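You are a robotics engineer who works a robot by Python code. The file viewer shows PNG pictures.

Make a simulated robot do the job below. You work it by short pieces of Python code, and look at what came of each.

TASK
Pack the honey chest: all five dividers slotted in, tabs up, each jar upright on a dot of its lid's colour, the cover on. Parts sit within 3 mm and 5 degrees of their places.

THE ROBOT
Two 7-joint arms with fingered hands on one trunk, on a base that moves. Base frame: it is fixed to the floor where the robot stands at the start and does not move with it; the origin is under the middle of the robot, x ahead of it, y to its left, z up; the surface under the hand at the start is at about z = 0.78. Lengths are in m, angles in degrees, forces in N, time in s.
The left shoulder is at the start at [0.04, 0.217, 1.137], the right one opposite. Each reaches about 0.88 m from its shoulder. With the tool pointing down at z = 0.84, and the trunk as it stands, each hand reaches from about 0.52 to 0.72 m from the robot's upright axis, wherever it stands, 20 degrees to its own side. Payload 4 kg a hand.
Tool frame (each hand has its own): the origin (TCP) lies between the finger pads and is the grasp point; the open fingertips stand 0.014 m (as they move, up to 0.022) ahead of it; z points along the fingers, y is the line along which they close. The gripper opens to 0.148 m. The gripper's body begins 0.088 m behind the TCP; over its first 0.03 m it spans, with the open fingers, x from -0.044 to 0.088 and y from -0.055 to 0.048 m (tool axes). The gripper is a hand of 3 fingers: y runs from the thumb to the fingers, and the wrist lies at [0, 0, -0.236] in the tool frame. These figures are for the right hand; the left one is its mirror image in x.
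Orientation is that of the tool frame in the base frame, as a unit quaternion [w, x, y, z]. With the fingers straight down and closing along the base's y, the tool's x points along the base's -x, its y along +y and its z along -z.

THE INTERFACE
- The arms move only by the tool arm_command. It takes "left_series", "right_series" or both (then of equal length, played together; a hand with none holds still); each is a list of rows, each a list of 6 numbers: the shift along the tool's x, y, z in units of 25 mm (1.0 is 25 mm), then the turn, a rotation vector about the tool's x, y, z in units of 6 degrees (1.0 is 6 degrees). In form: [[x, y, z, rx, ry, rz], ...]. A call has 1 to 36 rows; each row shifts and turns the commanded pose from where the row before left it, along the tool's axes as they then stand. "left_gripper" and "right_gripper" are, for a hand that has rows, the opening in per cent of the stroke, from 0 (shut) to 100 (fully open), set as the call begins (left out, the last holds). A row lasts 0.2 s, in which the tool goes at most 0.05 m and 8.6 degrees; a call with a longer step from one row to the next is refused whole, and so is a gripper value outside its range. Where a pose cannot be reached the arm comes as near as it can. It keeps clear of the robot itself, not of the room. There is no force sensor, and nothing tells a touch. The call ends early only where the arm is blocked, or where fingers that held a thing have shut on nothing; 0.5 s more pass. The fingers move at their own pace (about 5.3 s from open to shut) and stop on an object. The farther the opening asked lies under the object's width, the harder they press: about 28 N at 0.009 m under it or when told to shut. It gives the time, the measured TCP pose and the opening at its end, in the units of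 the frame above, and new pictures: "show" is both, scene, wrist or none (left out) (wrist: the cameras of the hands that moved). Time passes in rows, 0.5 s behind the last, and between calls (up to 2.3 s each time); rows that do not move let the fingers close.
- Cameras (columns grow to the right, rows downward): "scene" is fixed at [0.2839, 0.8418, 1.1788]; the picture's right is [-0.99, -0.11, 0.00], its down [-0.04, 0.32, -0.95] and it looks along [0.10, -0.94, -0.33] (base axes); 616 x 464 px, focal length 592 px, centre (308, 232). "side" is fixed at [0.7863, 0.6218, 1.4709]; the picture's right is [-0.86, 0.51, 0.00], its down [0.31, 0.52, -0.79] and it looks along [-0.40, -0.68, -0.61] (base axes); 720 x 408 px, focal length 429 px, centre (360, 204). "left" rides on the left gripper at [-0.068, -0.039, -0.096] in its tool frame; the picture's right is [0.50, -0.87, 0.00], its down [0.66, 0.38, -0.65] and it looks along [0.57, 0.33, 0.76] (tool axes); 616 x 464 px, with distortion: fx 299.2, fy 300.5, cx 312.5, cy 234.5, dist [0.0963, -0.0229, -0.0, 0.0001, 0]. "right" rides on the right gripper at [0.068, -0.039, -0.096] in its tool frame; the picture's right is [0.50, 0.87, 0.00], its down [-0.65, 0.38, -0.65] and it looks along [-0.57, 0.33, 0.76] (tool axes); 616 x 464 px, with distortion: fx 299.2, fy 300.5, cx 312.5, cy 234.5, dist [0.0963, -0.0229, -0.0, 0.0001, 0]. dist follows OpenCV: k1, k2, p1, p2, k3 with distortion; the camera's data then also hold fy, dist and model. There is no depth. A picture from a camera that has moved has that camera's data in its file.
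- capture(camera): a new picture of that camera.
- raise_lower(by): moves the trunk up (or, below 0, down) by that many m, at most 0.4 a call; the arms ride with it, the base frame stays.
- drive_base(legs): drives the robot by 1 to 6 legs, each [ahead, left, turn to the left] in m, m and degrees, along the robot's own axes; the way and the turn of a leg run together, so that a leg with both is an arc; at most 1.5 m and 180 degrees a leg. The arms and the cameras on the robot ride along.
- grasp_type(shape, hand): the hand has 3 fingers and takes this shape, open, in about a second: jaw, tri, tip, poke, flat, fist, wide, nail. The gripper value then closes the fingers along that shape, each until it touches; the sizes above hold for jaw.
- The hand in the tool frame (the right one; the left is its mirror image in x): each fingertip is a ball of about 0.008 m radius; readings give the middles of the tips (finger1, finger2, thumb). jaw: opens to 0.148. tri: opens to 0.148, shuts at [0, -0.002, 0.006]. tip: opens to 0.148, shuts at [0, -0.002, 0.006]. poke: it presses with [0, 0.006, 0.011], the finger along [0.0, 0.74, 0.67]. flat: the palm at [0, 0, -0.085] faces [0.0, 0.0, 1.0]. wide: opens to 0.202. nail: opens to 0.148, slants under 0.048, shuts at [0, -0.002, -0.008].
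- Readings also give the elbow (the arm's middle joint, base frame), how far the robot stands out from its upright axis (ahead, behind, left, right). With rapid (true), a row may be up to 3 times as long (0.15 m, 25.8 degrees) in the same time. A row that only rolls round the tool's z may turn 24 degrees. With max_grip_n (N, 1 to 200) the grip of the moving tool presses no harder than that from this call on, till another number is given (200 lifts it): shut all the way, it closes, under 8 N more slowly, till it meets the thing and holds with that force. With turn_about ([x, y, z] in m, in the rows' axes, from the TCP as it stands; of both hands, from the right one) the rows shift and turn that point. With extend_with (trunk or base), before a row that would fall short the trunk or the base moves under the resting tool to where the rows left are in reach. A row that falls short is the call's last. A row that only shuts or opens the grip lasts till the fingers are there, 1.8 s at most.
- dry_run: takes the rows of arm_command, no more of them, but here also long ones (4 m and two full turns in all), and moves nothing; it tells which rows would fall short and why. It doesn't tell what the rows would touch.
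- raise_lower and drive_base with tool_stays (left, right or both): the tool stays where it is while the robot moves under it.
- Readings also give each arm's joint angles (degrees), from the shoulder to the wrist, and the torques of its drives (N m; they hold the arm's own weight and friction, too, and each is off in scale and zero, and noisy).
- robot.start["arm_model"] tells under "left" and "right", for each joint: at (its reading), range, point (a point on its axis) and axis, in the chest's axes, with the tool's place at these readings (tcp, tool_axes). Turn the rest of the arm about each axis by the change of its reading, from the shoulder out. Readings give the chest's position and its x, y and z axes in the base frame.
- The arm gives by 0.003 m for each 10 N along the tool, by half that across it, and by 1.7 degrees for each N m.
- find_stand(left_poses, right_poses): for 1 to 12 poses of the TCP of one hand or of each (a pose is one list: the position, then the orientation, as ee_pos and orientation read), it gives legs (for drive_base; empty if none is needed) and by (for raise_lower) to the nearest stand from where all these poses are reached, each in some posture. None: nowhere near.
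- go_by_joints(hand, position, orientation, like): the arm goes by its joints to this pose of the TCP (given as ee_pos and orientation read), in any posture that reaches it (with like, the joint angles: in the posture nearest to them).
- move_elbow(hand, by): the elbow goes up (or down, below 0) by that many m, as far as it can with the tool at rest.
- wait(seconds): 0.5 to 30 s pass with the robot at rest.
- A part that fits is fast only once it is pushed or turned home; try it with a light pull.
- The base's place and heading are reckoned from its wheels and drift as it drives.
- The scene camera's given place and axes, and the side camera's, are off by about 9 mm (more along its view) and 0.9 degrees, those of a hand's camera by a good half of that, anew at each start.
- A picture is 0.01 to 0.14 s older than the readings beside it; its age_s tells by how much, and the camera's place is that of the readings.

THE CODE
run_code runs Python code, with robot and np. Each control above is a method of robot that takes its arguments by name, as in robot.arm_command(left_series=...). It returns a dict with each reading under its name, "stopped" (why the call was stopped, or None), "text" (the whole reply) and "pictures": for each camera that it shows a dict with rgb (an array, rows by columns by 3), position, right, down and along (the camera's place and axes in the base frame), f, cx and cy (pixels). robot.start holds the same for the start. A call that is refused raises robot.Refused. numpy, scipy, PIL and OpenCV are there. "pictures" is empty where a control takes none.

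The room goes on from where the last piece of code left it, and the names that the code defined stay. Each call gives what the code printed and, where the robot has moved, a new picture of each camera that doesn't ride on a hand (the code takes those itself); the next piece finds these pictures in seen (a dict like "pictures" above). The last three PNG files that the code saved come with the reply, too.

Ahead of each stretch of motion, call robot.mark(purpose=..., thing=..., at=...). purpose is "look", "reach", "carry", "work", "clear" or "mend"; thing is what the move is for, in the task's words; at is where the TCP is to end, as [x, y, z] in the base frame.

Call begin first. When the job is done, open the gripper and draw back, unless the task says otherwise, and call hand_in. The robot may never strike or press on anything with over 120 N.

Request:
begin()

```text
The code runs in /workdir/runs/start0.
time: 0.0
left_ee_pos: [0.4489, -0.0614, 1.0486]
left_orientation: [-0.001, -0.001, 1.0, 0.0]
left_width: 0.1479
left_shape: jaw
left_fingertips: [[-0.0715, 0.0403, 0.0063], [0.0715, 0.0405, 0.0061], [-0.0003, -0.0818, 0.0059]]
left_joint angles: [109.2, 4.2, -88.5, 87.1, -109.0, 114.7, -44.1]
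left_joint torques: [18.65, 1.76, 5.37, -2.78, -0.2, -0.03, 0.04]
left_elbow: [0.3873, 0.2149, 1.2577]
right_ee_pos: [0.3883, -0.4342, 1.0632]
right_orientation: [-0.001, 0.0, 1.0, 0.0]
right_width: 0.1478
right_shape: jaw
right_fingertips: [[0.0708, 0.0414, 0.0067], [-0.0713, 0.0417, 0.0056], [-0.0002, -0.0826, 0.0055]]
right_joint angles: [-11.2, 134.1, 2.7, 106.8, -73.2, 82.1, 81.2]
right_joint torques: [8.9, 11.86, 5.95, -3.84, 0.0, 0.07, -0.04]
right_elbow: [0.1199, -0.4767, 1.3808]
trunk travel left (down, up): [-0.307, 0.198]
robot x, y, heading: [-0.0035, -0.002, -0.1]
stands out: [0.543, 0.276, 0.28, 0.556]
chest position: [0.004, -0.0026, 1.1362]
chest axes: [[1.0, 0.0, -0.0039], [0.0, 1.0, 0.0019], [0.0039, -0.0019, 1.0]]
at 0 s; pictures: scene, side
```

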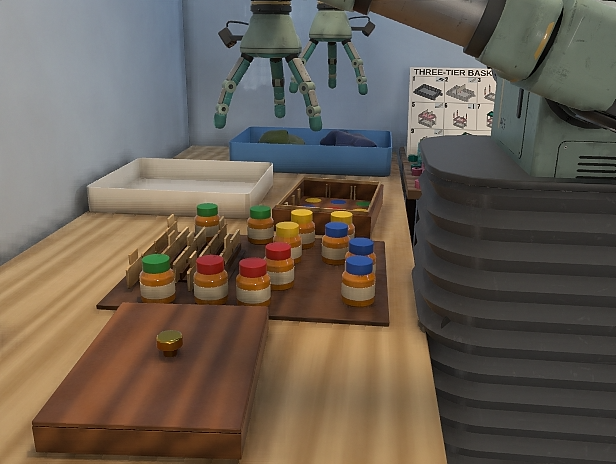

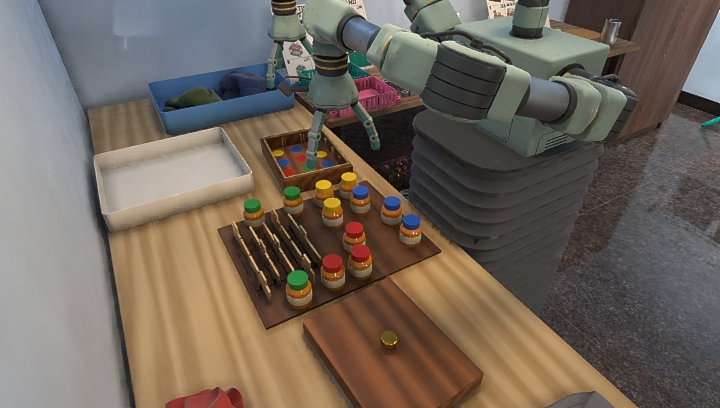

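```python
from PIL import Image
import cv2, json
print(robot.start.keys())
print(robot.start['arm_model'])
def save(p,name,scale=2,box=None):
    im=Image.fromarray(p['rgb'] if isinstance(p,dict) else p)
    if box: im=im.crop(box)
    im=im.resize((int(im.width*scale),int(im.height*scale)),Image.LANCZOS); im.save(name)
P0={}
for c in ['scene','side','left','right']:
    r=robot.capture(camera=c)
    P0[c]=r['pictures'][c]
    print(c,{k:v for k,v in P0[c].items() if k!='rgb'})
save(P0['left'],'l.png'); save(P0['right'],'r.png')
save(P0['side'],'s.png',4,(200,110,500,408))
```

```text
dict_keys(['stopped', 'text', 'time', 'left_ee_pos', 'left_orientation', 'left_width', 'left_shape', 'left_fingertips', 'left_joint angles', 'left_joint torques', 'left_elbow', 'right_ee_pos', 'right_orientation', 'right_width', 'right_shape', 'right_fingertips', 'right_joint angles', 'right_joint torques', 'right_elbow', 'trunk travel left (down, up)', 'robot x, y, heading', 'stands out', 'chest position', 'chest axes', 'pictures', 'arm_model'])
{'left': {'at': [109.21, 4.18, -88.53, 87.1, -109.05, 114.66, -44.06], 'range': [[-66.0, 170.0], [-23.0, 147.0], [-147.0, 147.0], [2.0, 144.0], [-164.0, 164.0], [-164.0, 164.0], [-172.0, 172.0]], 'point': [[0.0355, 0.1486, 0.0007], [0.0355, 0.2188, 0.0005], [0.1386, 0.2268, 0.0369], [0.3808, 0.2156, 0.1232], [0.4186, 0.1312, 0.139], [0.4389, -0.0562, 0.1517], [0.4393, -0.0564, 0.0967]], 'axis': [[0.0, -1.0, 0.0019], [-0.3327, 0.0018, 0.943], [-0.9405, -0.0736, -0.3317], [0.3344, -0.0274, -0.942], [-0.1078, 0.9919, -0.0671], [0.6179, 0.6053, 0.5017], [-0.0062, 0.0037, 1.0]], 'slides': [False, False, False, False, False, False, False], 'tcp': [0.4404, -0.057, -0.084], 'tool_axes': [[-1.0, -0.002, -0.0061], [-0.002, 1.0, -0.0037], [0.0062, -0.0037, -1.0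]]}, 'right': {'at': [-11.16, 134.13, 2.72, 106.76, -73.15, 82.14, 81.25], 'range': [[-66.0, 170.0], [-23.0, 147.0], [-147.0, 147.0], [2.0, 144.0], [-164.0, 164.0], [-164.0, 164.0], [-172.0, 172.0]], 'point': [[0.0355, -0.1442, 0.0012], [0.0355, -0.2144, 0.0014], [0.05, -0.2929, 0.0764], [0.1135, -0.4751, 0.2469], [0.2065, -0.4742, 0.2344], [0.3778, -0.4293, 0.1688], [0.3782, -0.4294, 0.1138]], 'axis': [[0.0, -1.0, 0.0019], [-0.9818, 0.0004, 0.1898], [0.1321, -0.7165, 0.685], [0.0895, 0.6969, 0.7116], [0.9071, 0.2379, -0.3472], [0.1354, 0.8546, -0.5013], [0.0068, -0.0024, -1.0]], 'slides': [False, False, False, False, False, False, False], 'tcp': [0.3794, -0.4299, -0.0669], 'tool_axes': [[-1.0, 0.0002, -0.0068], [0.0002, 1.0, -0.0024], [0.0068, -0.0024, -1.0]]}}
scene {'position': array([0.2839, 0.8418, 1.1788]), 'right': array([-0.9939, -0.1107,  0.    ]), 'down': array([-0.0361,  0.3239, -0.9454]), 'along': array([ 0.1047, -0.9396, -0.3259]), 'f': 592.1, 'cx': 308.0, 'cy': 232.0, 'age_s': 0.077}
side {'position': array([0.7863, 0.6218, 1.4709]), 'right': array([-0.8608,  0.5089,  0.    ]), 'down': array([ 0.3094,  0.5233, -0.794 ]), 'along': array([-0.4041, -0.6835, -0.6079]), 'f': 428.6, 'cx': 360.0, 'cy': 204.0, 'age_s': 0.089}
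left {'position': array([ 0.5168, -0.1005,  1.1439]), 'right': array([-0.4992, -0.8664,  0.0009]), 'down': array([-0.6545,  0.3778,  0.6549]), 'along': array([-0.5679,  0.3264, -0.7556]), 'f': 299.2, 'cx': 312.5, 'cy': 234.5, 'fy': 300.5, 'dist': array([ 0.0963, -0.0229, -0.    ,  0.0001,  0.    ]), 'model': 'radial', 'age_s': 0.044}
right {'position': array([ 0.3188, -0.4745,  1.1601]), 'right': array([-4.988e-01,  8.667e-01,  8.000e-04]), 'down': array([0.6555, 0.3767, 0.6546]), 'along': array([ 0.5671,  0.327 , -0.756 ]), 'f': 299.2, 'cx': 312.5, 'cy': 234.5, 'fy': 300.5, 'dist': array([ 0.0963, -0.0229, -0.    ,  0.0001,  0.    ]), 'model': 'radial', 'age_s': 0.047}
at 0 s; pictures: l.png, r.png, s.png
```

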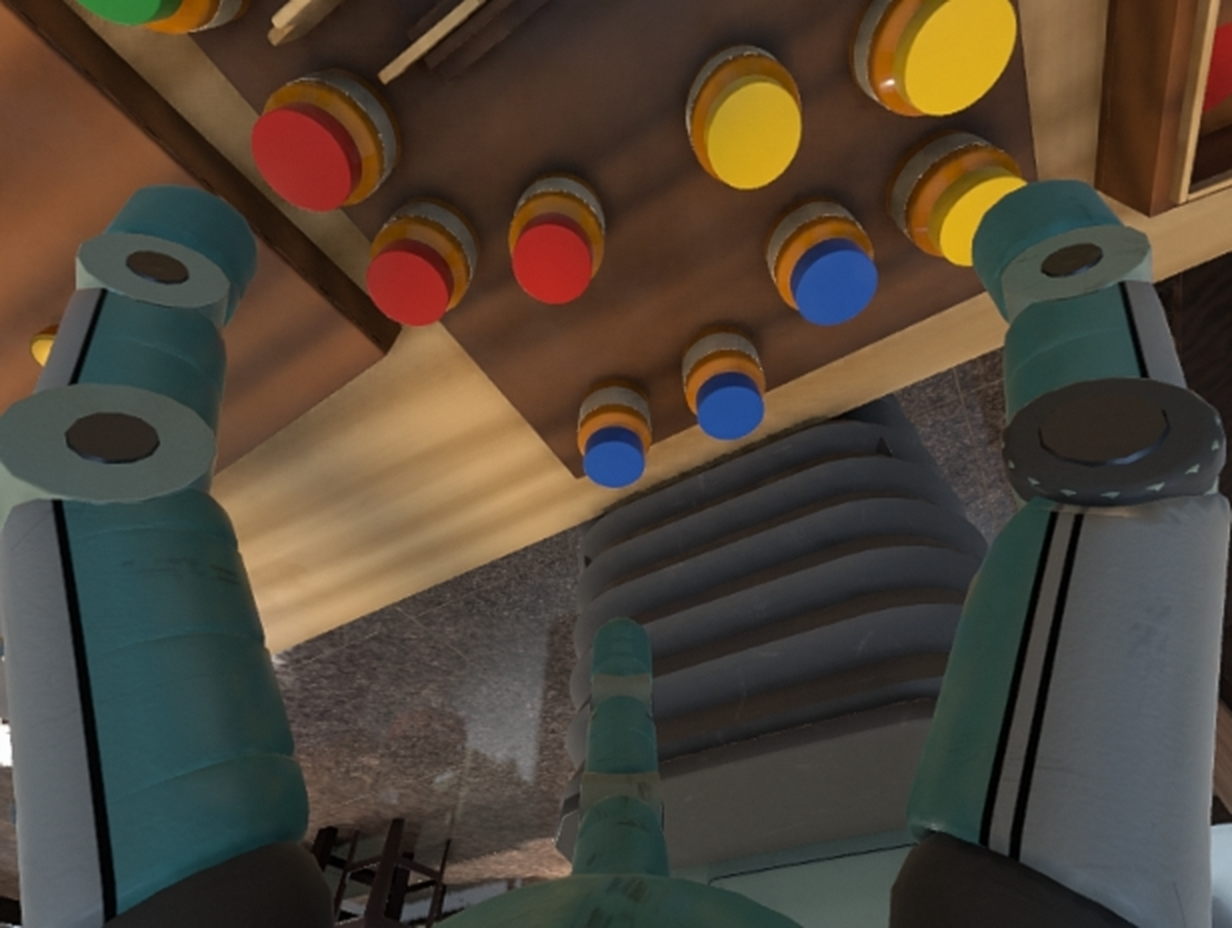

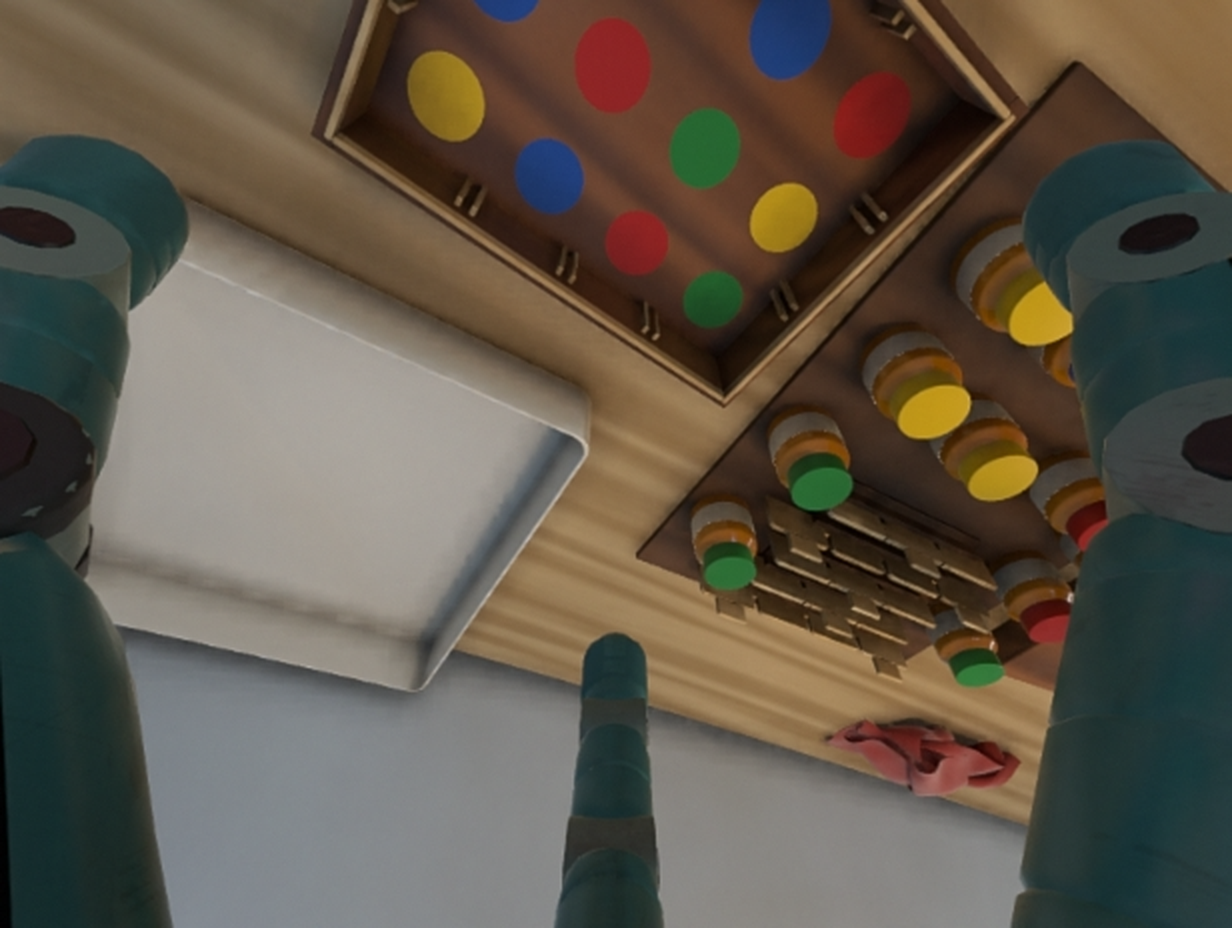

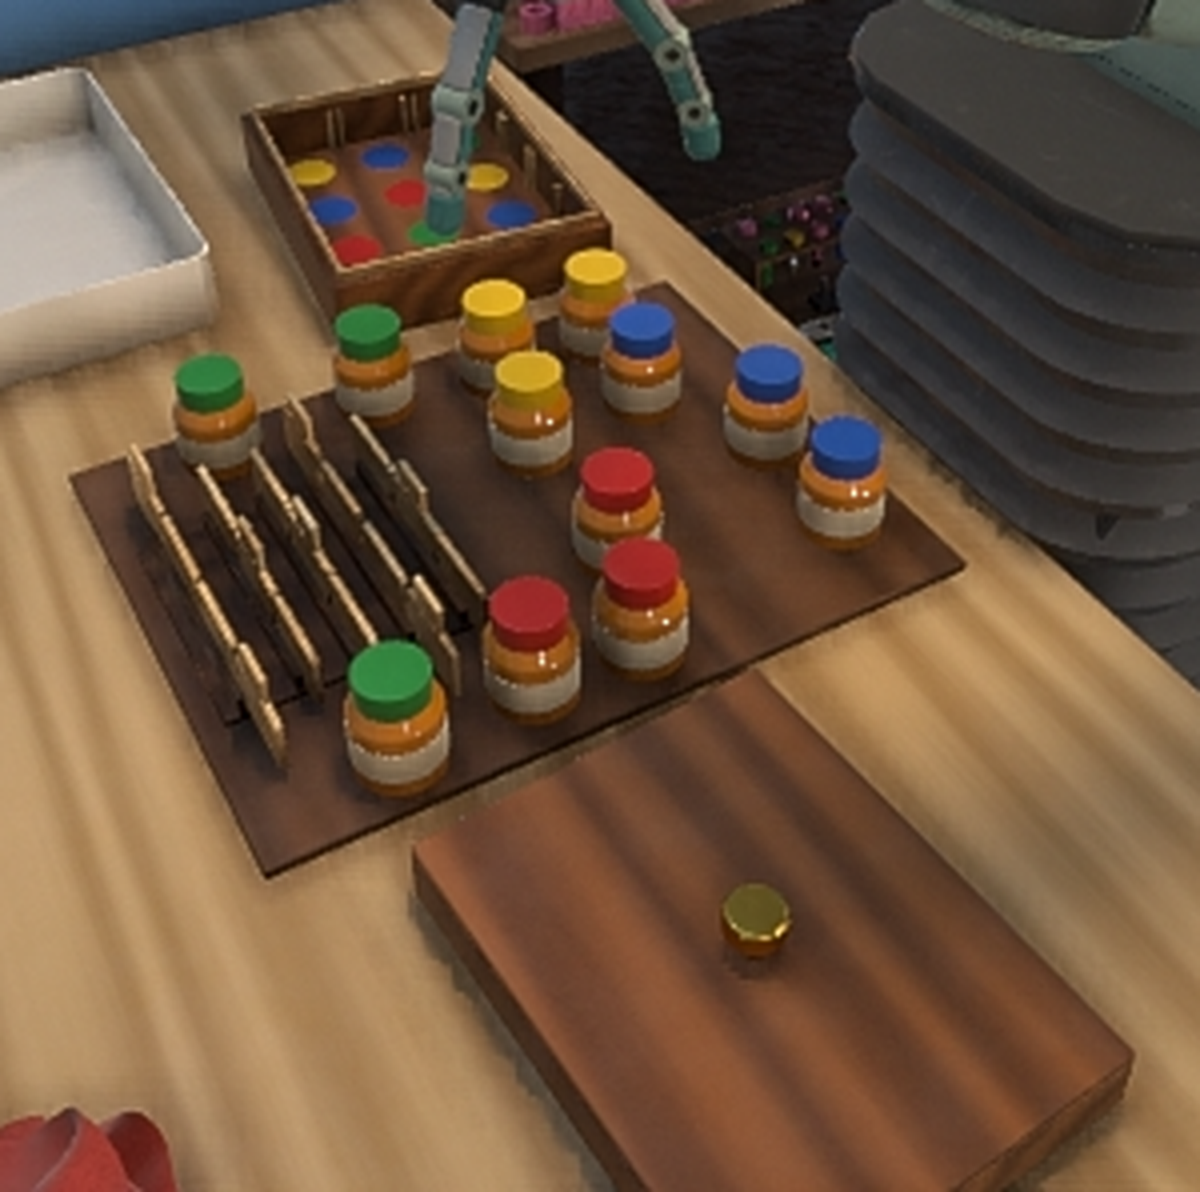

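```python
import time
def cap(c,n=6):
    ps=[robot.capture(camera=c)['pictures'][c] for i in range(n)]
    p=dict(ps[-1]); p['rgb']=np.clip(np.mean([q['rgb'].astype(float) for q in ps],0)+.5,0,255).astype(np.uint8)
    p['std']=np.std([q['rgb'].astype(float) for q in ps],0).mean()
    return p
t=time.time()
for c in ['scene','side','left','right']:
    P0[c]=cap(c,8); print(P0[c]['std'])
print(time.time()-t)
def zoom(p,name,box,scale,gamma=1.0,grid=None,pts=None):
    a=p['rgb'] if isinstance(p,dict) else p
    a=(255*(a/255.)**gamma).astype(np.uint8)
    im=Image.fromarray(a).crop(box)
    im=im.resize((int(im.width*scale),int(im.height*scale)),Image.BICUBIC)
    from PIL import ImageDraw
    d=ImageDraw.Draw(im)
    if grid:
        for x in range((box[0]//grid+1)*grid,box[2],grid):
            X=(x+.5-box[0])*scale; d.line([(X,0),(X,8)],fill='cyan'); d.text((X+2,8),str(x),fill='cyan')
            for y in range((box[1]//grid+1)*grid,box[3],grid):
                Y=(y+.5-box[1])*scale; d.ellipse([X-1,Y-1,X+1,Y+1],fill='cyan')
        for y in range((box[1]//grid+1)*grid,box[3],grid):
            Y=(y+.5-box[1])*scale; d.line([(0,Y),(8,Y)],fill='cyan'); d.text((10,Y-5),str(y),fill='cyan')
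    if pts is not None:
        for q in pts:
            X=(q[0]+.5-box[0])*scale;Y=(q[1]+.5-box[1])*scale
            d.ellipse([X-1.5,Y-1.5,X+1.5,Y+1.5],fill='magenta')
    im.save(name)
zoom(P0['scene'],'a.png',(90,170,290,330),6,0.8,20)
zoom(P0['side'],'b.png',(210,185,350,335),8,0.8,20)
zoom(P0['right'],'c.png',(330,220,530,360),6,0.6,20)
```

```text
0.6945646262454865
0.7117176644109235
3.02159764093368
3.3484372473550863
15.259432792663574
at 0 s; pictures: a.png, b.png, c.png
```

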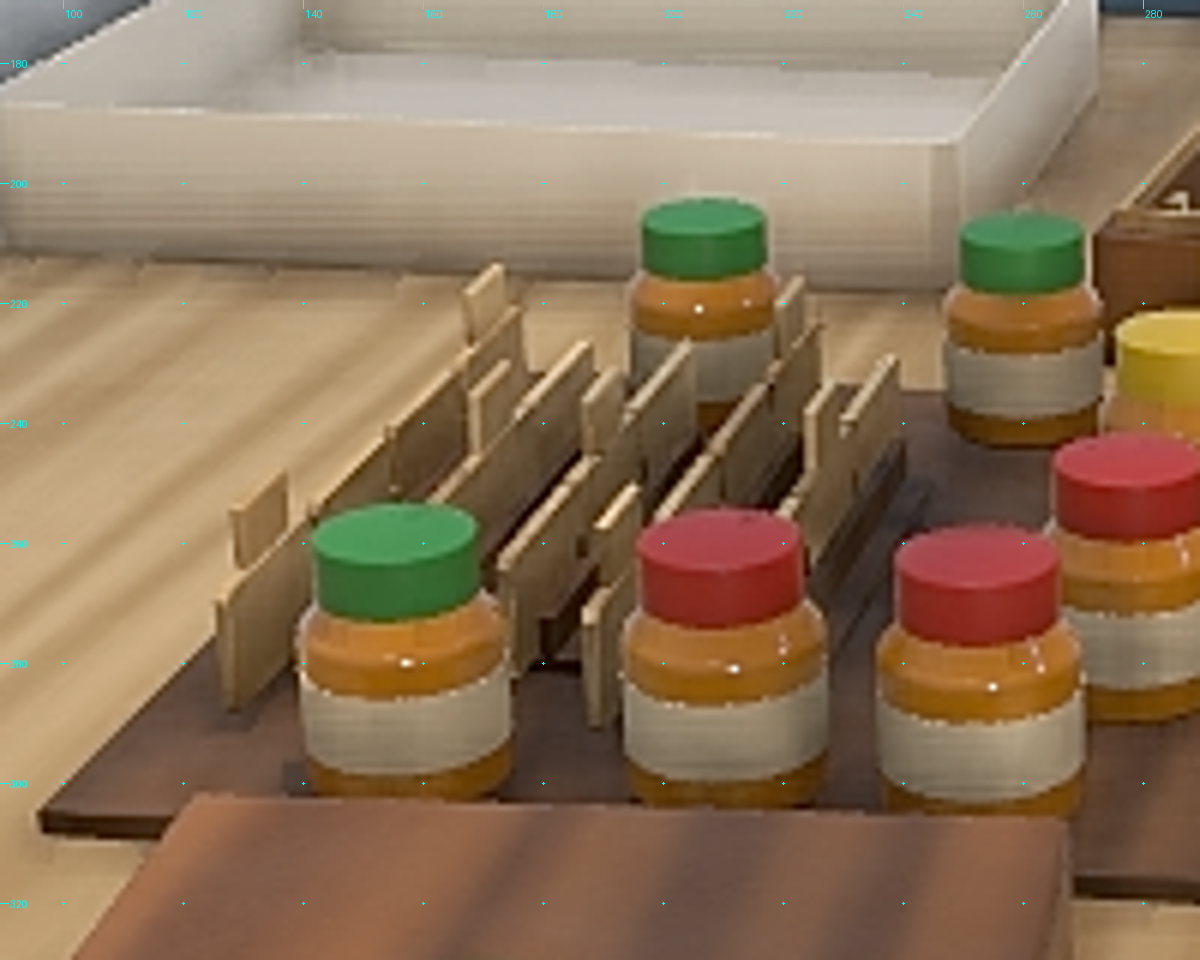

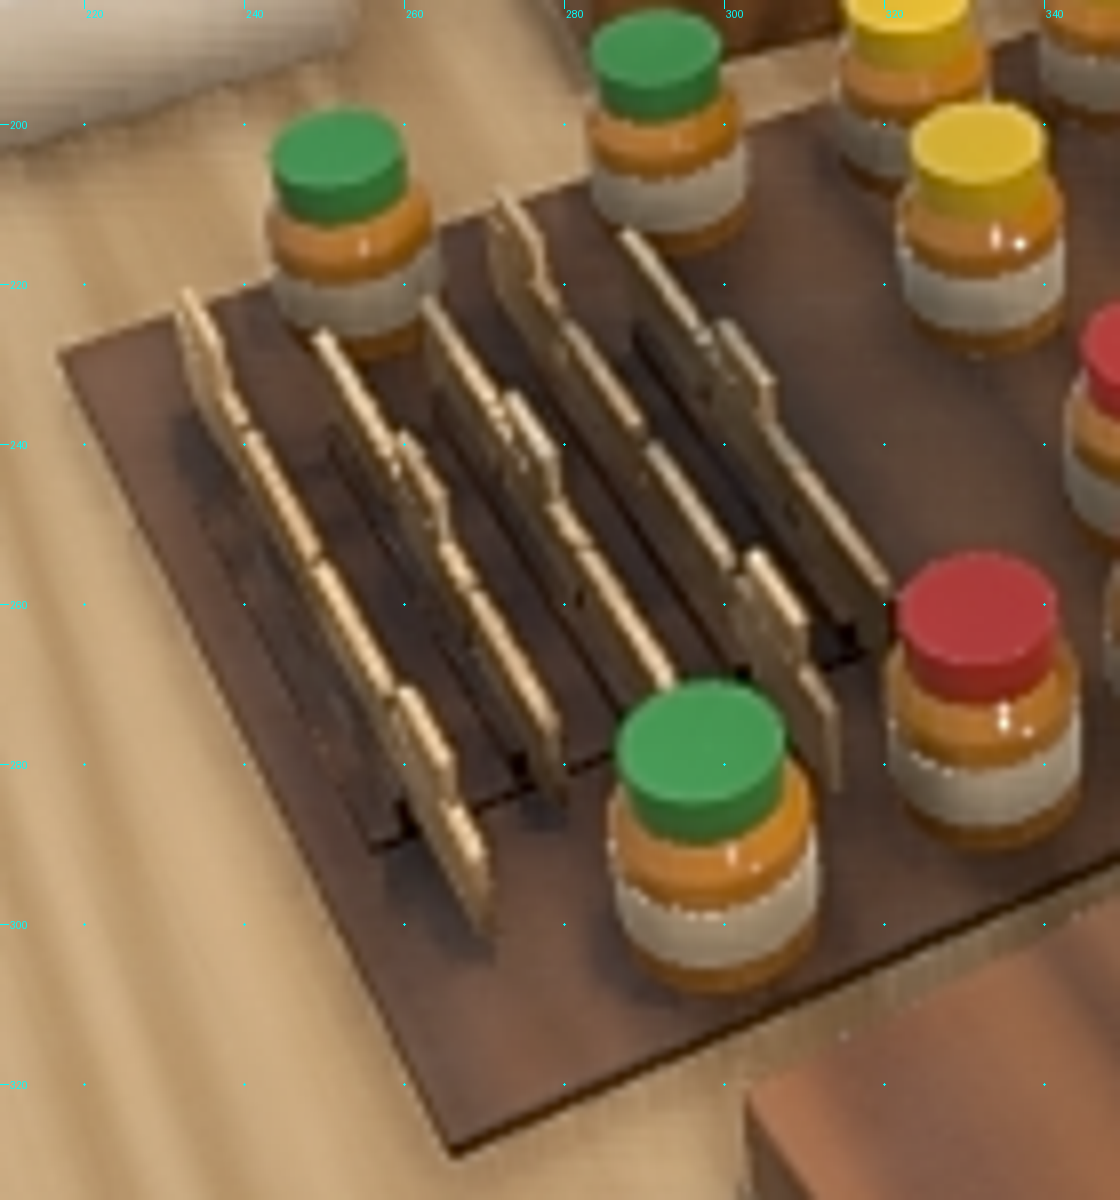

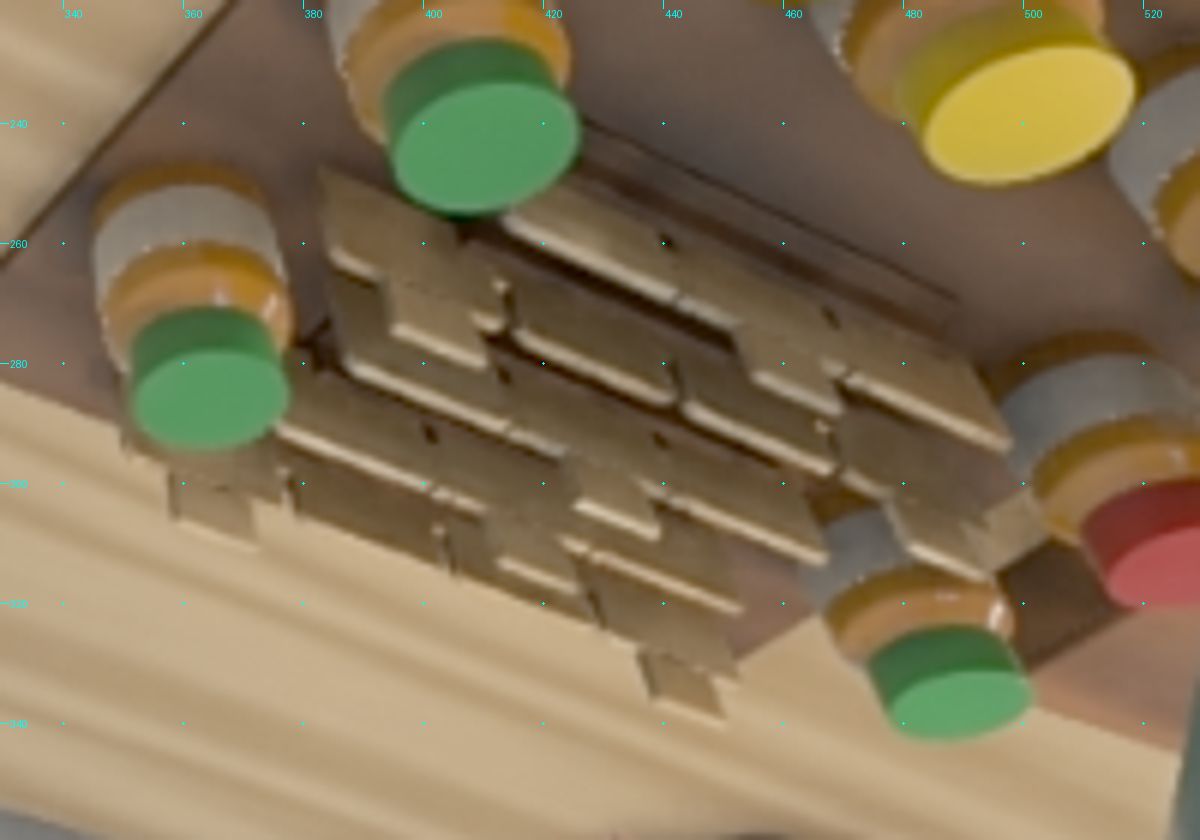

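```python
from scipy.spatial.transform import Rotation as Rot
from scipy.optimize import least_squares
np.set_printoptions(precision=4,suppress=True,linewidth=160)
def camR(p): 
    M=np.array([p['right'],p['down'],p['along']]).T
    u,s,vt=np.linalg.svd(M); return u@vt
def proj(p,X):
    X=np.atleast_2d(X); c=(X-p['position'])@camR(p)
    x=c[:,0]/c[:,2]; y=c[:,1]/c[:,2]
    if 'dist' in p:
        k1,k2,p1,p2,k3=p['dist']; r2=x*x+y*y; g=1+k1*r2+k2*r2*r2
        x,y=x*g+2*p1*x*y+p2*(r2+2*x*x), y*g+p1*(r2+2*y*y)+2*p2*x*y
    return np.c_[p['cx']+p['f']*x,p['cy']+p.get('fy',p['f'])*y]
def ray(p,uv):
    uv=np.atleast_2d(np.array(uv,float))
    xd=(uv[:,0]-p['cx'])/p['f']; yd=(uv[:,1]-p['cy'])/p.get('fy',p['f'])
    x,y=xd.copy(),yd.copy()
    if 'dist' in p:
        k1,k2,p1,p2,k3=p['dist']
        for i in range(15):
            r2=x*x+y*y; g=1+k1*r2+k2*r2*r2
            x,y=(xd-2*p1*x*y-p2*(r2+2*x*x))/g,(yd-p1*(r2+2*y*y)-2*p2*x*y)/g
    d=np.c_[x,y,np.ones(len(x))]@camR(p).T
    return d/np.linalg.norm(d,axis=1)[:,None]
def onz(p,uv,z):
    d=ray(p,uv); return p['position']+d*((z-p['position'][2])/d[:,2])[:,None]
def tri(obs):
    A=np.zeros((3,3));b=np.zeros(3)
    for p,uv in obs:
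        d=ray(p,uv)[0]; M=np.eye(3)-np.outer(d,d); A+=M; b+=M@p['position']
    X=np.linalg.solve(A,b)
    return X,[ (proj(p,X)[0]-uv).round(1).tolist() for p,uv in obs]
zoom(P0['scene'],'a.png',(230,170,400,330),7,0.8,20)
zoom(P0['side'],'b.png',(250,120,450,290),6,0.8,20)
zoom(P0['right'],'c.png',(140,0,560,230),3.5,0.6,20)
```

```text
at 0 s; pictures: a.png, b.png, c.png
```

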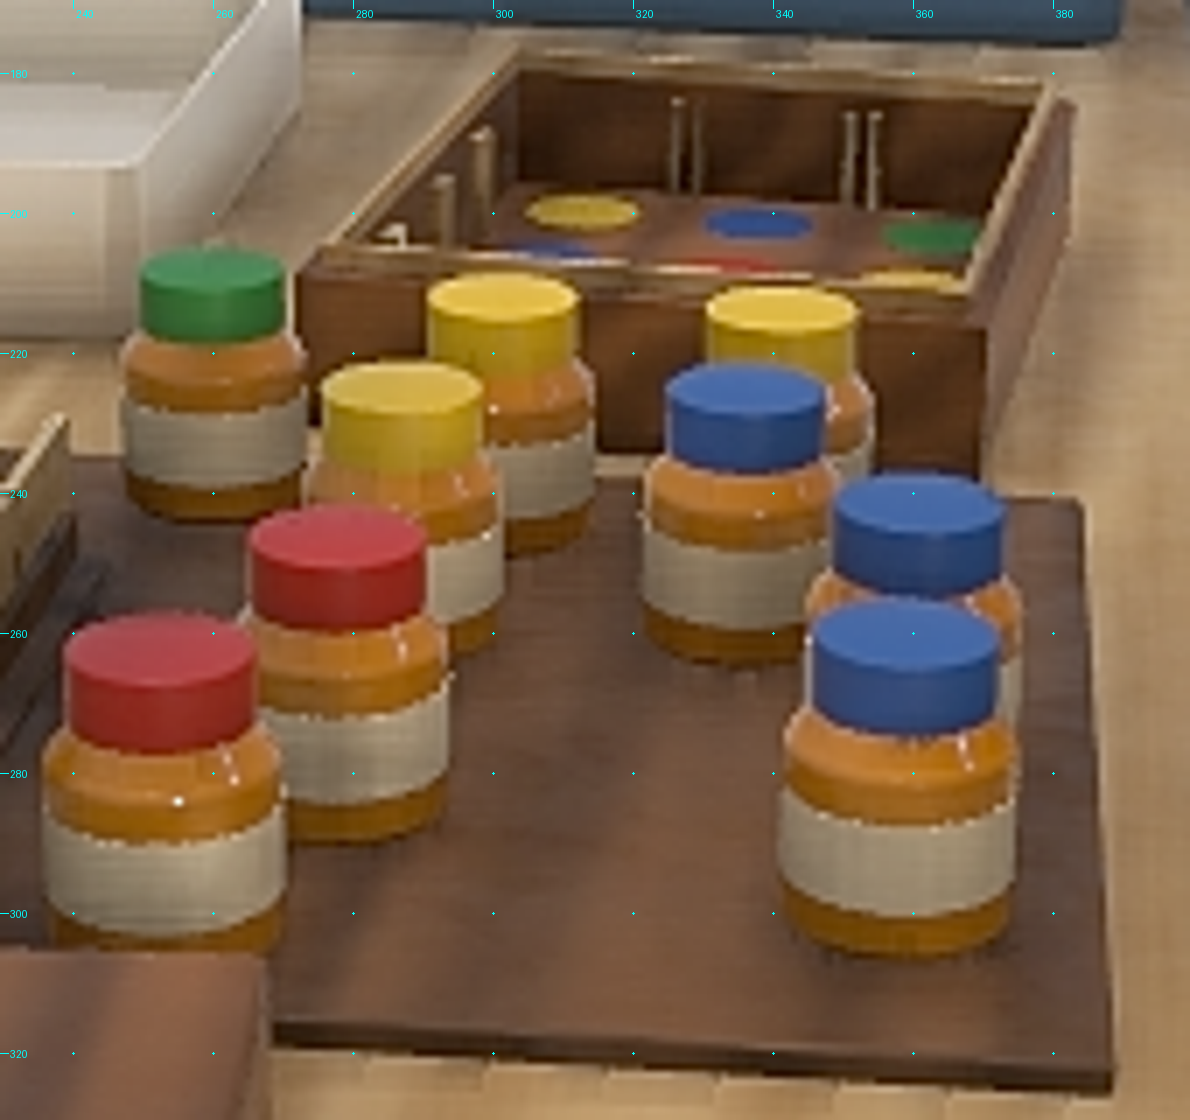

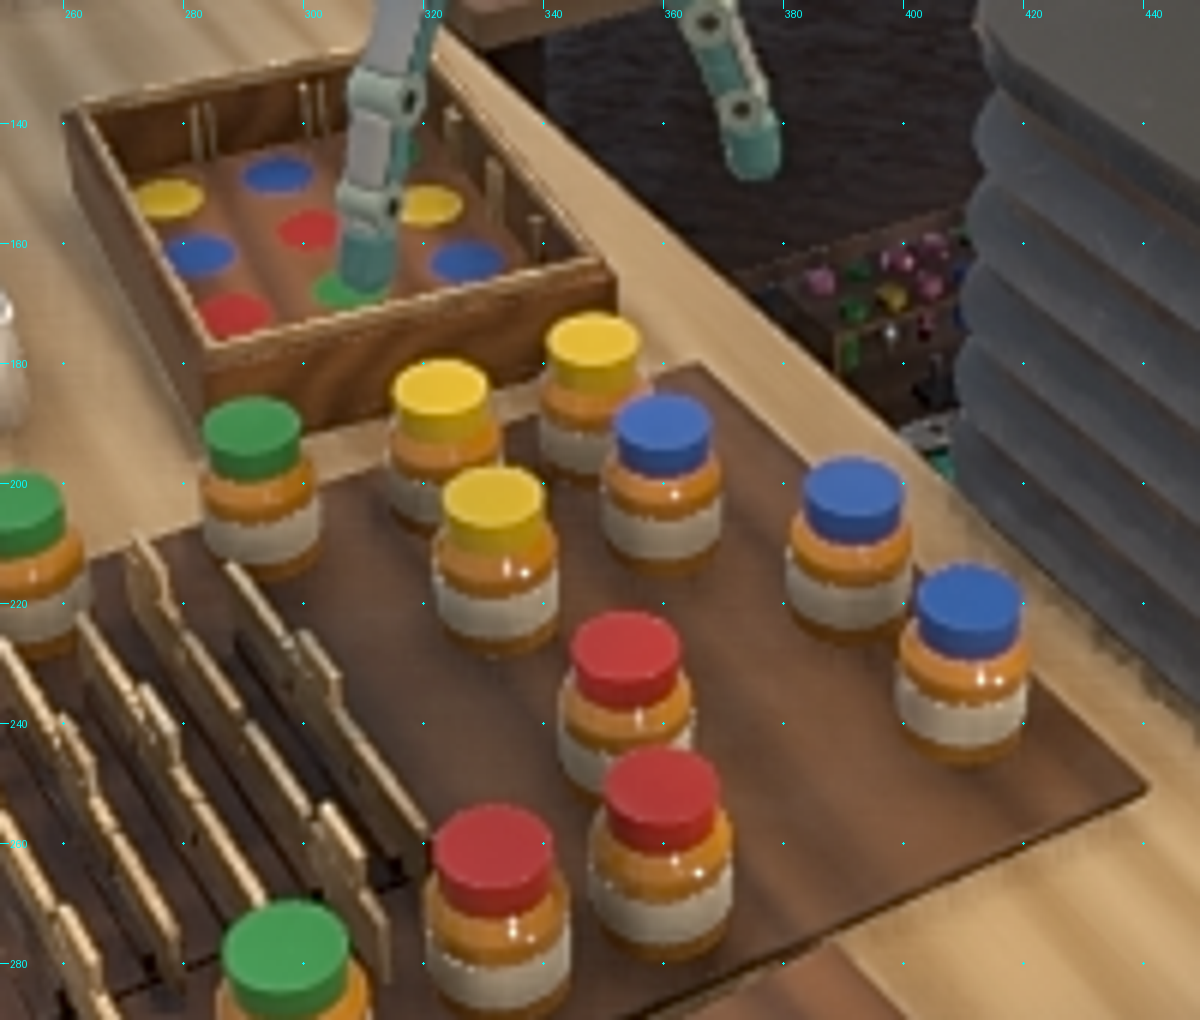

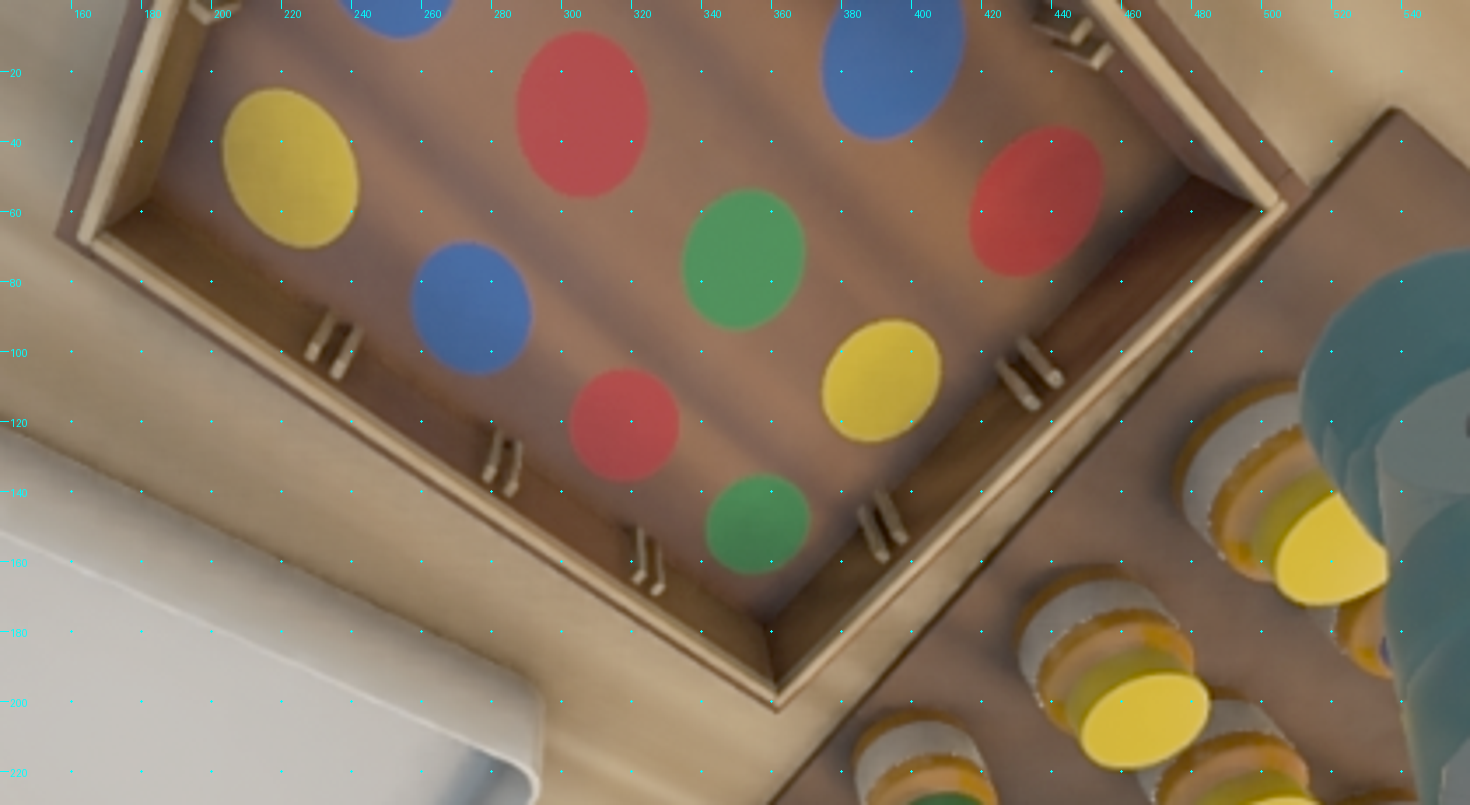

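```python
obs={
'G1':dict(scene=(206.3,205.3),side=(251.7,203.2),right=(364.3,286)),
'G2':dict(scene=(260,208),side=(291.4,190.7),right=(410.3,243.8)),
'G3':dict(scene=(155.3,258.6),side=(297.2,277),right=(488.7,336.5)),
'Y1':dict(scene=(301.3,212),side=(322.8,184.3),right=(466.8,205.4)),
'Y2':dict(scene=(341.2,213.8),side=(348.2,176.3)),
'Y3':dict(scene=(286.8,224.8),side=(331.7,202.3),right=(501,238.5),left=(377,67)),
'B1':dict(scene=(336,225.2),side=(360,190.1),left=(419,144)),
'B2':dict(scene=(360.7,241),side=(391.6,201),left=(365,202)),
'B3':dict(scene=(359,259.7),side=(411,219),left=(307,231)),
'R1':dict(scene=(277.7,246),side=(353.8,227.4),left=(276,132)),
'R2':dict(scene=(252.3,262),side=(359.7,250.6),left=(204,143)),
'R3':dict(scene=(209.3,259),side=(331.7,260.8),left=(151,80)),
'd20':dict(scene=(312.7,199.8),side=(277.3,152.6),right=(222.6,47.6)),
'd10':dict(scene=(337.8,201.4),side=(295.6,148.5)),
'd21':dict(side=(282.4,162),right=(274.2,87.5)),
'd22':dict(side=(288.3,172),right=(318,120.8)),
'cA':dict(scene=(303,177.3),side=(262.2,136.8),right=(164,68.5)),
'cB':dict(scene=(275.6,205),side=(284,176.6),right=(361.2,199)),
'cC':dict(scene=(368,209.7),side=(350,162.6),right=(505.5,58.5)),
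't1':dict(scene=(383.6,240.8),side=(365.8,179.8),right=(537.8,30.5)),
't2':dict(scene=(388.5,322.5),side=(440.8,250.3),left=(289,237)),
't3':dict(scene=(95.5,305),side=(266.5,327.5)),
't4':dict(side=(216.5,228.5),right=(318,277)),
'knob':dict(scene=(169.5,335.5),side=(388.5,337.3)),
}
X0={}
for k,o in obs.items():
    X,res=tri([(P0[c],np.array(u)+.5*(c in('scene','side'))) for c,u in o.items()]); X0[k]=X; print(k,X,res)
```

```text
G1 [ 0.5969 -0.2148  0.8532] [[-0.3, 2.3], [-2.2, -2.2], [2.8, -1.0]]
G2 [ 0.4935 -0.2133  0.8521] [[-0.9, 2.1], [-1.5, -1.8], [2.9, -1.1]]
G3 [0.5987 0.0614 0.8533] [[-1.5, 2.5], [-1.3, -2.1], [1.9, -0.3]]
Y1 [ 0.4127 -0.1976  0.8515] [[-0.8, 2.3], [-0.9, -1.5], [2.6, -0.4]]
Y2 [ 0.339  -0.1898  0.8545] [[-1.2, 1.5], [0.5, -1.2]]
Y3 [ 0.4298 -0.1169  0.8521] [[-1.8, 2.7], [-1.1, -1.1], [2.0, 0.4], [2.3, 3.4]]
B1 [ 0.3444 -0.1266  0.8517] [[-1.3, 2.5], [-0.7, -1.3], [0.0, 3.2]]
B2 [ 0.3014 -0.0513  0.8497] [[-2.3, 3.7], [-1.1, -1.2], [1.3, 4.8]]
B3 [0.3013 0.0303 0.8514] [[-2.2, 3.1], [-0.4, -1.3], [0.8, 2.6]]
R1 [ 0.4287 -0.0094  0.8535] [[-2.1, 2.6], [-0.3, -1.7], [0.9, 2.8]]
R2 [0.4548 0.0601 0.8531] [[-2.2, 3.0], [-0.4, -2.0], [0.9, 2.6]]
R3 [0.5189 0.0581 0.8546] [[-2.1, 2.7], [-0.2, -2.2], [0.8, 2.2]]
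d20 [ 0.4202 -0.5193  0.7837] [[1.1, 1.6], [-2.4, -1.6], [4.8, -0.5]]
d10 [ 0.3619 -0.488   0.7931] [[-0.5, 0.6], [0.2, -0.5]]
d21 [ 0.4264 -0.4586  0.7789] [[-1.8, -0.3], [3.6, -3.0]]
d22 [ 0.4332 -0.3958  0.7799] [[-1.7, -0.2], [3.2, -2.5]]
cA [ 0.4496 -0.5549  0.8311] [[0.4, 1.0], [-2.3, -1.6], [6.4, -2.8]]
cB [ 0.4771 -0.3062  0.8328] [[0.2, 1.2], [-1.5, -1.0], [2.4, -0.7]]
cC [ 0.2879 -0.2816  0.8328] [[0.5, 3.1], [-1.4, -1.8], [3.6, 0.8]]
t1 [ 0.2548 -0.2469  0.7825] [[0.9, 2.6], [-0.9, -1.6], [0.7, 2.3]]
t2 [0.256  0.0925 0.7831] [[-2.0, 3.5], [-0.6, -1.5], [0.4, 2.0]]
t3 [0.6808 0.0988 0.7931] [[-1.6, 1.5], [0.4, -1.6]]
t4 [ 0.6848 -0.2482  0.7822] [[-1.5, -0.5], [1.5, -1.3]]
knob [0.5123 0.2592 0.8398] [[-3.1, 3.3], [0.6, -3.0]]
at 0 s; pictures: none, as the robot has not moved
```

```python
def Rdown(yaw):  # tool z down, tool y at base angle 90+yaw
    return Rot.from_euler('z',yaw,degrees=True).as_matrix()@np.diag([-1.,1,-1])
def q_of(R):
    q=Rot.from_matrix(R).as_quat(); return [q[3],q[0],q[1],q[2]]
def R_of(q): return Rot.from_quat([q[1],q[2],q[3],q[0]]).as_matrix()
def pose(p,yaw): return [float(v) for v in list(p)+q_of(Rdown(yaw))]
pts=[(0.30,0.03,.845),(0.30,-0.05,.845),(0.34,-0.19,.845),(0.6,0.06,.845),(0.6,-0.21,.845),(0.64,-0.07,.82),(0.42,-0.52,.845),(0.3,-0.5,.845),(0.32,-0.32,.845),(0.512,0.259,.83)]
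for yaw in [0,45,90,-45,-90,180]:
    for h in ['right','left']:
        r=robot.find_stand(**{h+'_poses':[pose(p,yaw) for p in pts]}); print(h,yaw,r['text'][:300])
        r=robot.find_stand(**{h+'_poses':[pose(p,yaw) for p in pts[:-1]]}); print('   nocover',r['text'][:300])
```

```text
right 0 legs: [[-0.075, 0.0, 0.0], [0.0, 0.0, 60.0]]
by: -0.3
   nocover legs: [[0.0, 0.0, 15.0]]
by: -0.2
left 0 legs: [[0.0, -0.3, 0.0], [0.0, 0.0, -30.0]]
by: -0.3
   nocover legs: [[0.0, -0.15, 0.0], [0.0, 0.0, -90.0]]
by: -0.3
right 45 legs: [[0.0, -0.075, 0.0], [0.0, 0.0, 60.0]]
by: -0.3
   nocover legs: [[0.0, 0.0, 15.0]]
by: -0.2
left 45 legs: [[0.0, -0.225, 0.0], [0.0, 0.0, -60.0]]
by: -0.3
   nocover legs: [[0.0, -0.225, 0.0], [0.0, 0.0, -60.0]]
by: -0.3
right 90 legs: [[0.0, 0.0, 30.0]]
by: -0.3
   nocover legs: [[0.0, 0.0, 15.0]]
by: -0.2
left 90 legs: [[0.0, -0.225, 0.0], [0.0, 0.0, -30.0]]
by: -0.3
   nocover legs: [[0.0, -0.15, 0.0], [0.0, 0.0, -90.0]]
by: -0.3
right -45 legs: [[-0.075, 0.0, 0.0], [0.0, 0.0, 60.0]]
by: -0.3
   nocover legs: [[0.0, 0.0, 15.0]]
by: -0.2
left -45 legs: [[0.0, -0.3, 0.0], [0.0, 0.0, -30.0]]
by: -0.3
   nocover legs: [[0.0, -0.3, 0.0], [0.0, 0.0, -30.0]]
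by: -0.3
right -90 legs: [[0.0, 0.0, 30.0]]
by: -0.3
   nocover legs: [[0.0, 0.0, 15.0]]
by: -0.2
left -90 legs: [[0.0, -0.3, 0.0], [0.0, 0.0, -30.0]]
by: -0.3
   nocover legs: [[0.0, -0.3, 0.0], [0.0, 0.0, -30.0]]
by: -0.3
right 180 legs: [[0.0, 0.0, 30.0]]
by: -0.3
   nocover legs: [[0.0, 0.0, 15.0]]
by: -0.2
left 180 legs: [[0.0, -0.225, 0.0], [0.0, 0.0, -30.0]]
by: -0.3
   nocover legs: [[0.0, -0.3, 0.0], [0.0, 0.0, -30.0]]
by: -0.3
at 0 s; pictures: scene, side
```

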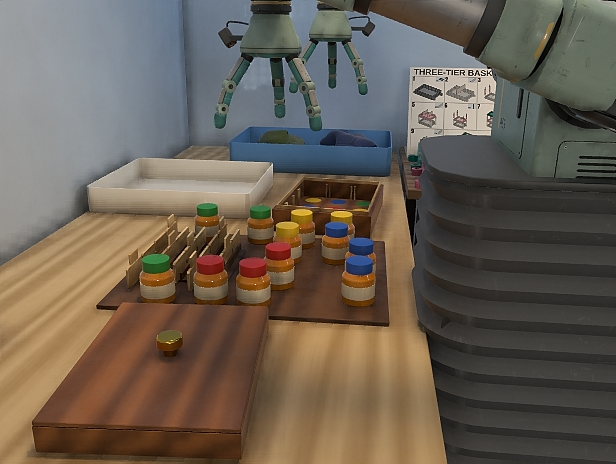

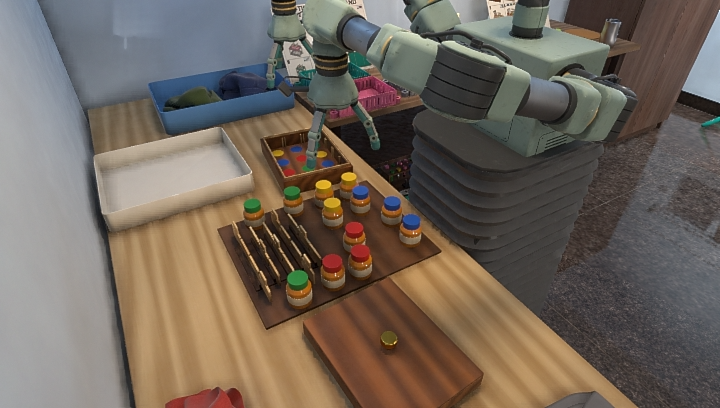

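```python
AM=robot.start['arm_model']
def rod(a,t):
    K=np.array([[0,-a[2],a[1]],[a[2],0,-a[0]],[-a[1],a[0],0]]); return np.eye(3)+np.sin(t)*K+(1-np.cos(t))*K@K
AMn={h:dict(at=np.radians(m['at']),lo=np.radians(m['range'])[:,0],hi=np.radians(m['range'])[:,1],pt=np.array(m['point']),ax=np.array(m['axis'])/np.linalg.norm(m['axis'],axis=1)[:,None],tcp=np.array(m['tcp']),T=np.array(m['tool_axes']).T) for h,m in AM.items()}
def fk(h,q):
    m=AMn[h]; R=np.eye(3); t=np.zeros(3); P=[];A=[]
    for i in range(7):
        P.append(R@m['pt'][i]+t); A.append(R@m['ax'][i])
        Ri=rod(m['ax'][i],q[i]-m['at'][i]); t=t+R@(m['pt'][i]-Ri@m['pt'][i]); R=R@Ri
    return R@m['tcp']+t,R@m['T'],np.array(P),np.array(A)
for h in AMn:
    m=AMn[h]; print(h,[round(float(np.degrees(np.arccos(m['ax'][i]@m['ax'][i+1]))),1) for i in range(6)],np.linalg.norm(np.diff(m['pt'],axis=0),axis=1))
def ik(h,p,R,q0,mar=np.radians(4),it=60):
    m=AMn[h]; q=q0.copy(); lo=m['lo']+mar; hi=m['hi']-mar
    for k in range(it):
        x,T,P,A=fk(h,q)
        e=np.r_[p-x,0.25*Rot.from_matrix(R@T.T).as_rotvec()]
        if np.linalg.norm(e)<3e-4: break
        J=np.r_[np.cross(A,x-P).T,0.25*A.T]
        w=np.ones(7)
        for _ in range(3):
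            Jw=J*w; dq=Jw.T@np.linalg.solve(Jw@Jw.T+1e-4*np.eye(6),e)
            bad=((q<=lo+1e-6)&(dq<0))|((q>=hi-1e-6)&(dq>0))
            if not bad.any(): break
            w[bad]=0
        dq*=min(1,0.3/np.abs(dq).max()); q=np.clip(q+dq,lo,hi)
    return q,np.linalg.norm(e)
def chest(bx,by,hd,dz):
    Rz=Rot.from_euler('z',hd,degrees=True).as_matrix(); return np.array([bx,by,0])+Rz@np.array([0.0075,0,1.1362+dz]),Rz
t=time.time()
for st in [(0,0,0,0),(0,0,0,-.1),(0,0,0,-.2),(0,0,0,.1),(0,.1,0,0),(0,.1,0,-.1),(0,.1,0,-.2),(0,0,20,0),(0,0,20,-.15)]:
    c,Rz=chest(*st); out=[]
    for p in pts:
        q,e=ik('right',Rz.T@(np.array(p)-c),Rz.T@Rdown(0),AMn['right']['at']); out.append(round(e*1000))
    print(st,out)
print(time.time()-t)
```

```text
left [90.0, 90.0, 90.0, 90.0, 60.0, 60.0] [0.0702 0.1096 0.2574 0.0938 0.1889 0.055 ]
right [90.0, 90.0, 90.0, 90.0, 60.0, 60.0] [0.0702 0.1095 0.2575 0.0938 0.1888 0.055 ]
(0, 0, 0, 0) [164, 106, 10, 244, 90, 191, 0, 0, 0, 371]
(0, 0, 0, -0.1) [131, 72, 0, 215, 58, 156, 0, 0, 0, 340]
(0, 0, 0, -0.2) [160, 81, 0, 202, 48, 140, 0, 0, 0, 323]
(0, 0, 0, 0.1) [214, 160, 73, 288, 143, 243, 14, 0, 16, 414]
(0, 0.1, 0, 0) [92, 41, 0, 180, 55, 140, 0, 0, 0, 294]
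(0, 0.1, 0, -0.1) [58, 15, 0, 148, 22, 105, 0, 0, 0, 262]
(0, 0.1, 0, -0.2) [67, 0, 0, 137, 13, 89, 0, 0, 0, 245]
(0, 0, 20, 0) [119, 86, 40, 110, 0, 61, 0, 0, 27, 245]
(0, 0, 20, -0.15) [64, 38, 33, 70, 0, 11, 0, 0, 19, 203]
1.1658546924591064
at 0 s; pictures: none, as the robot has not moved
```

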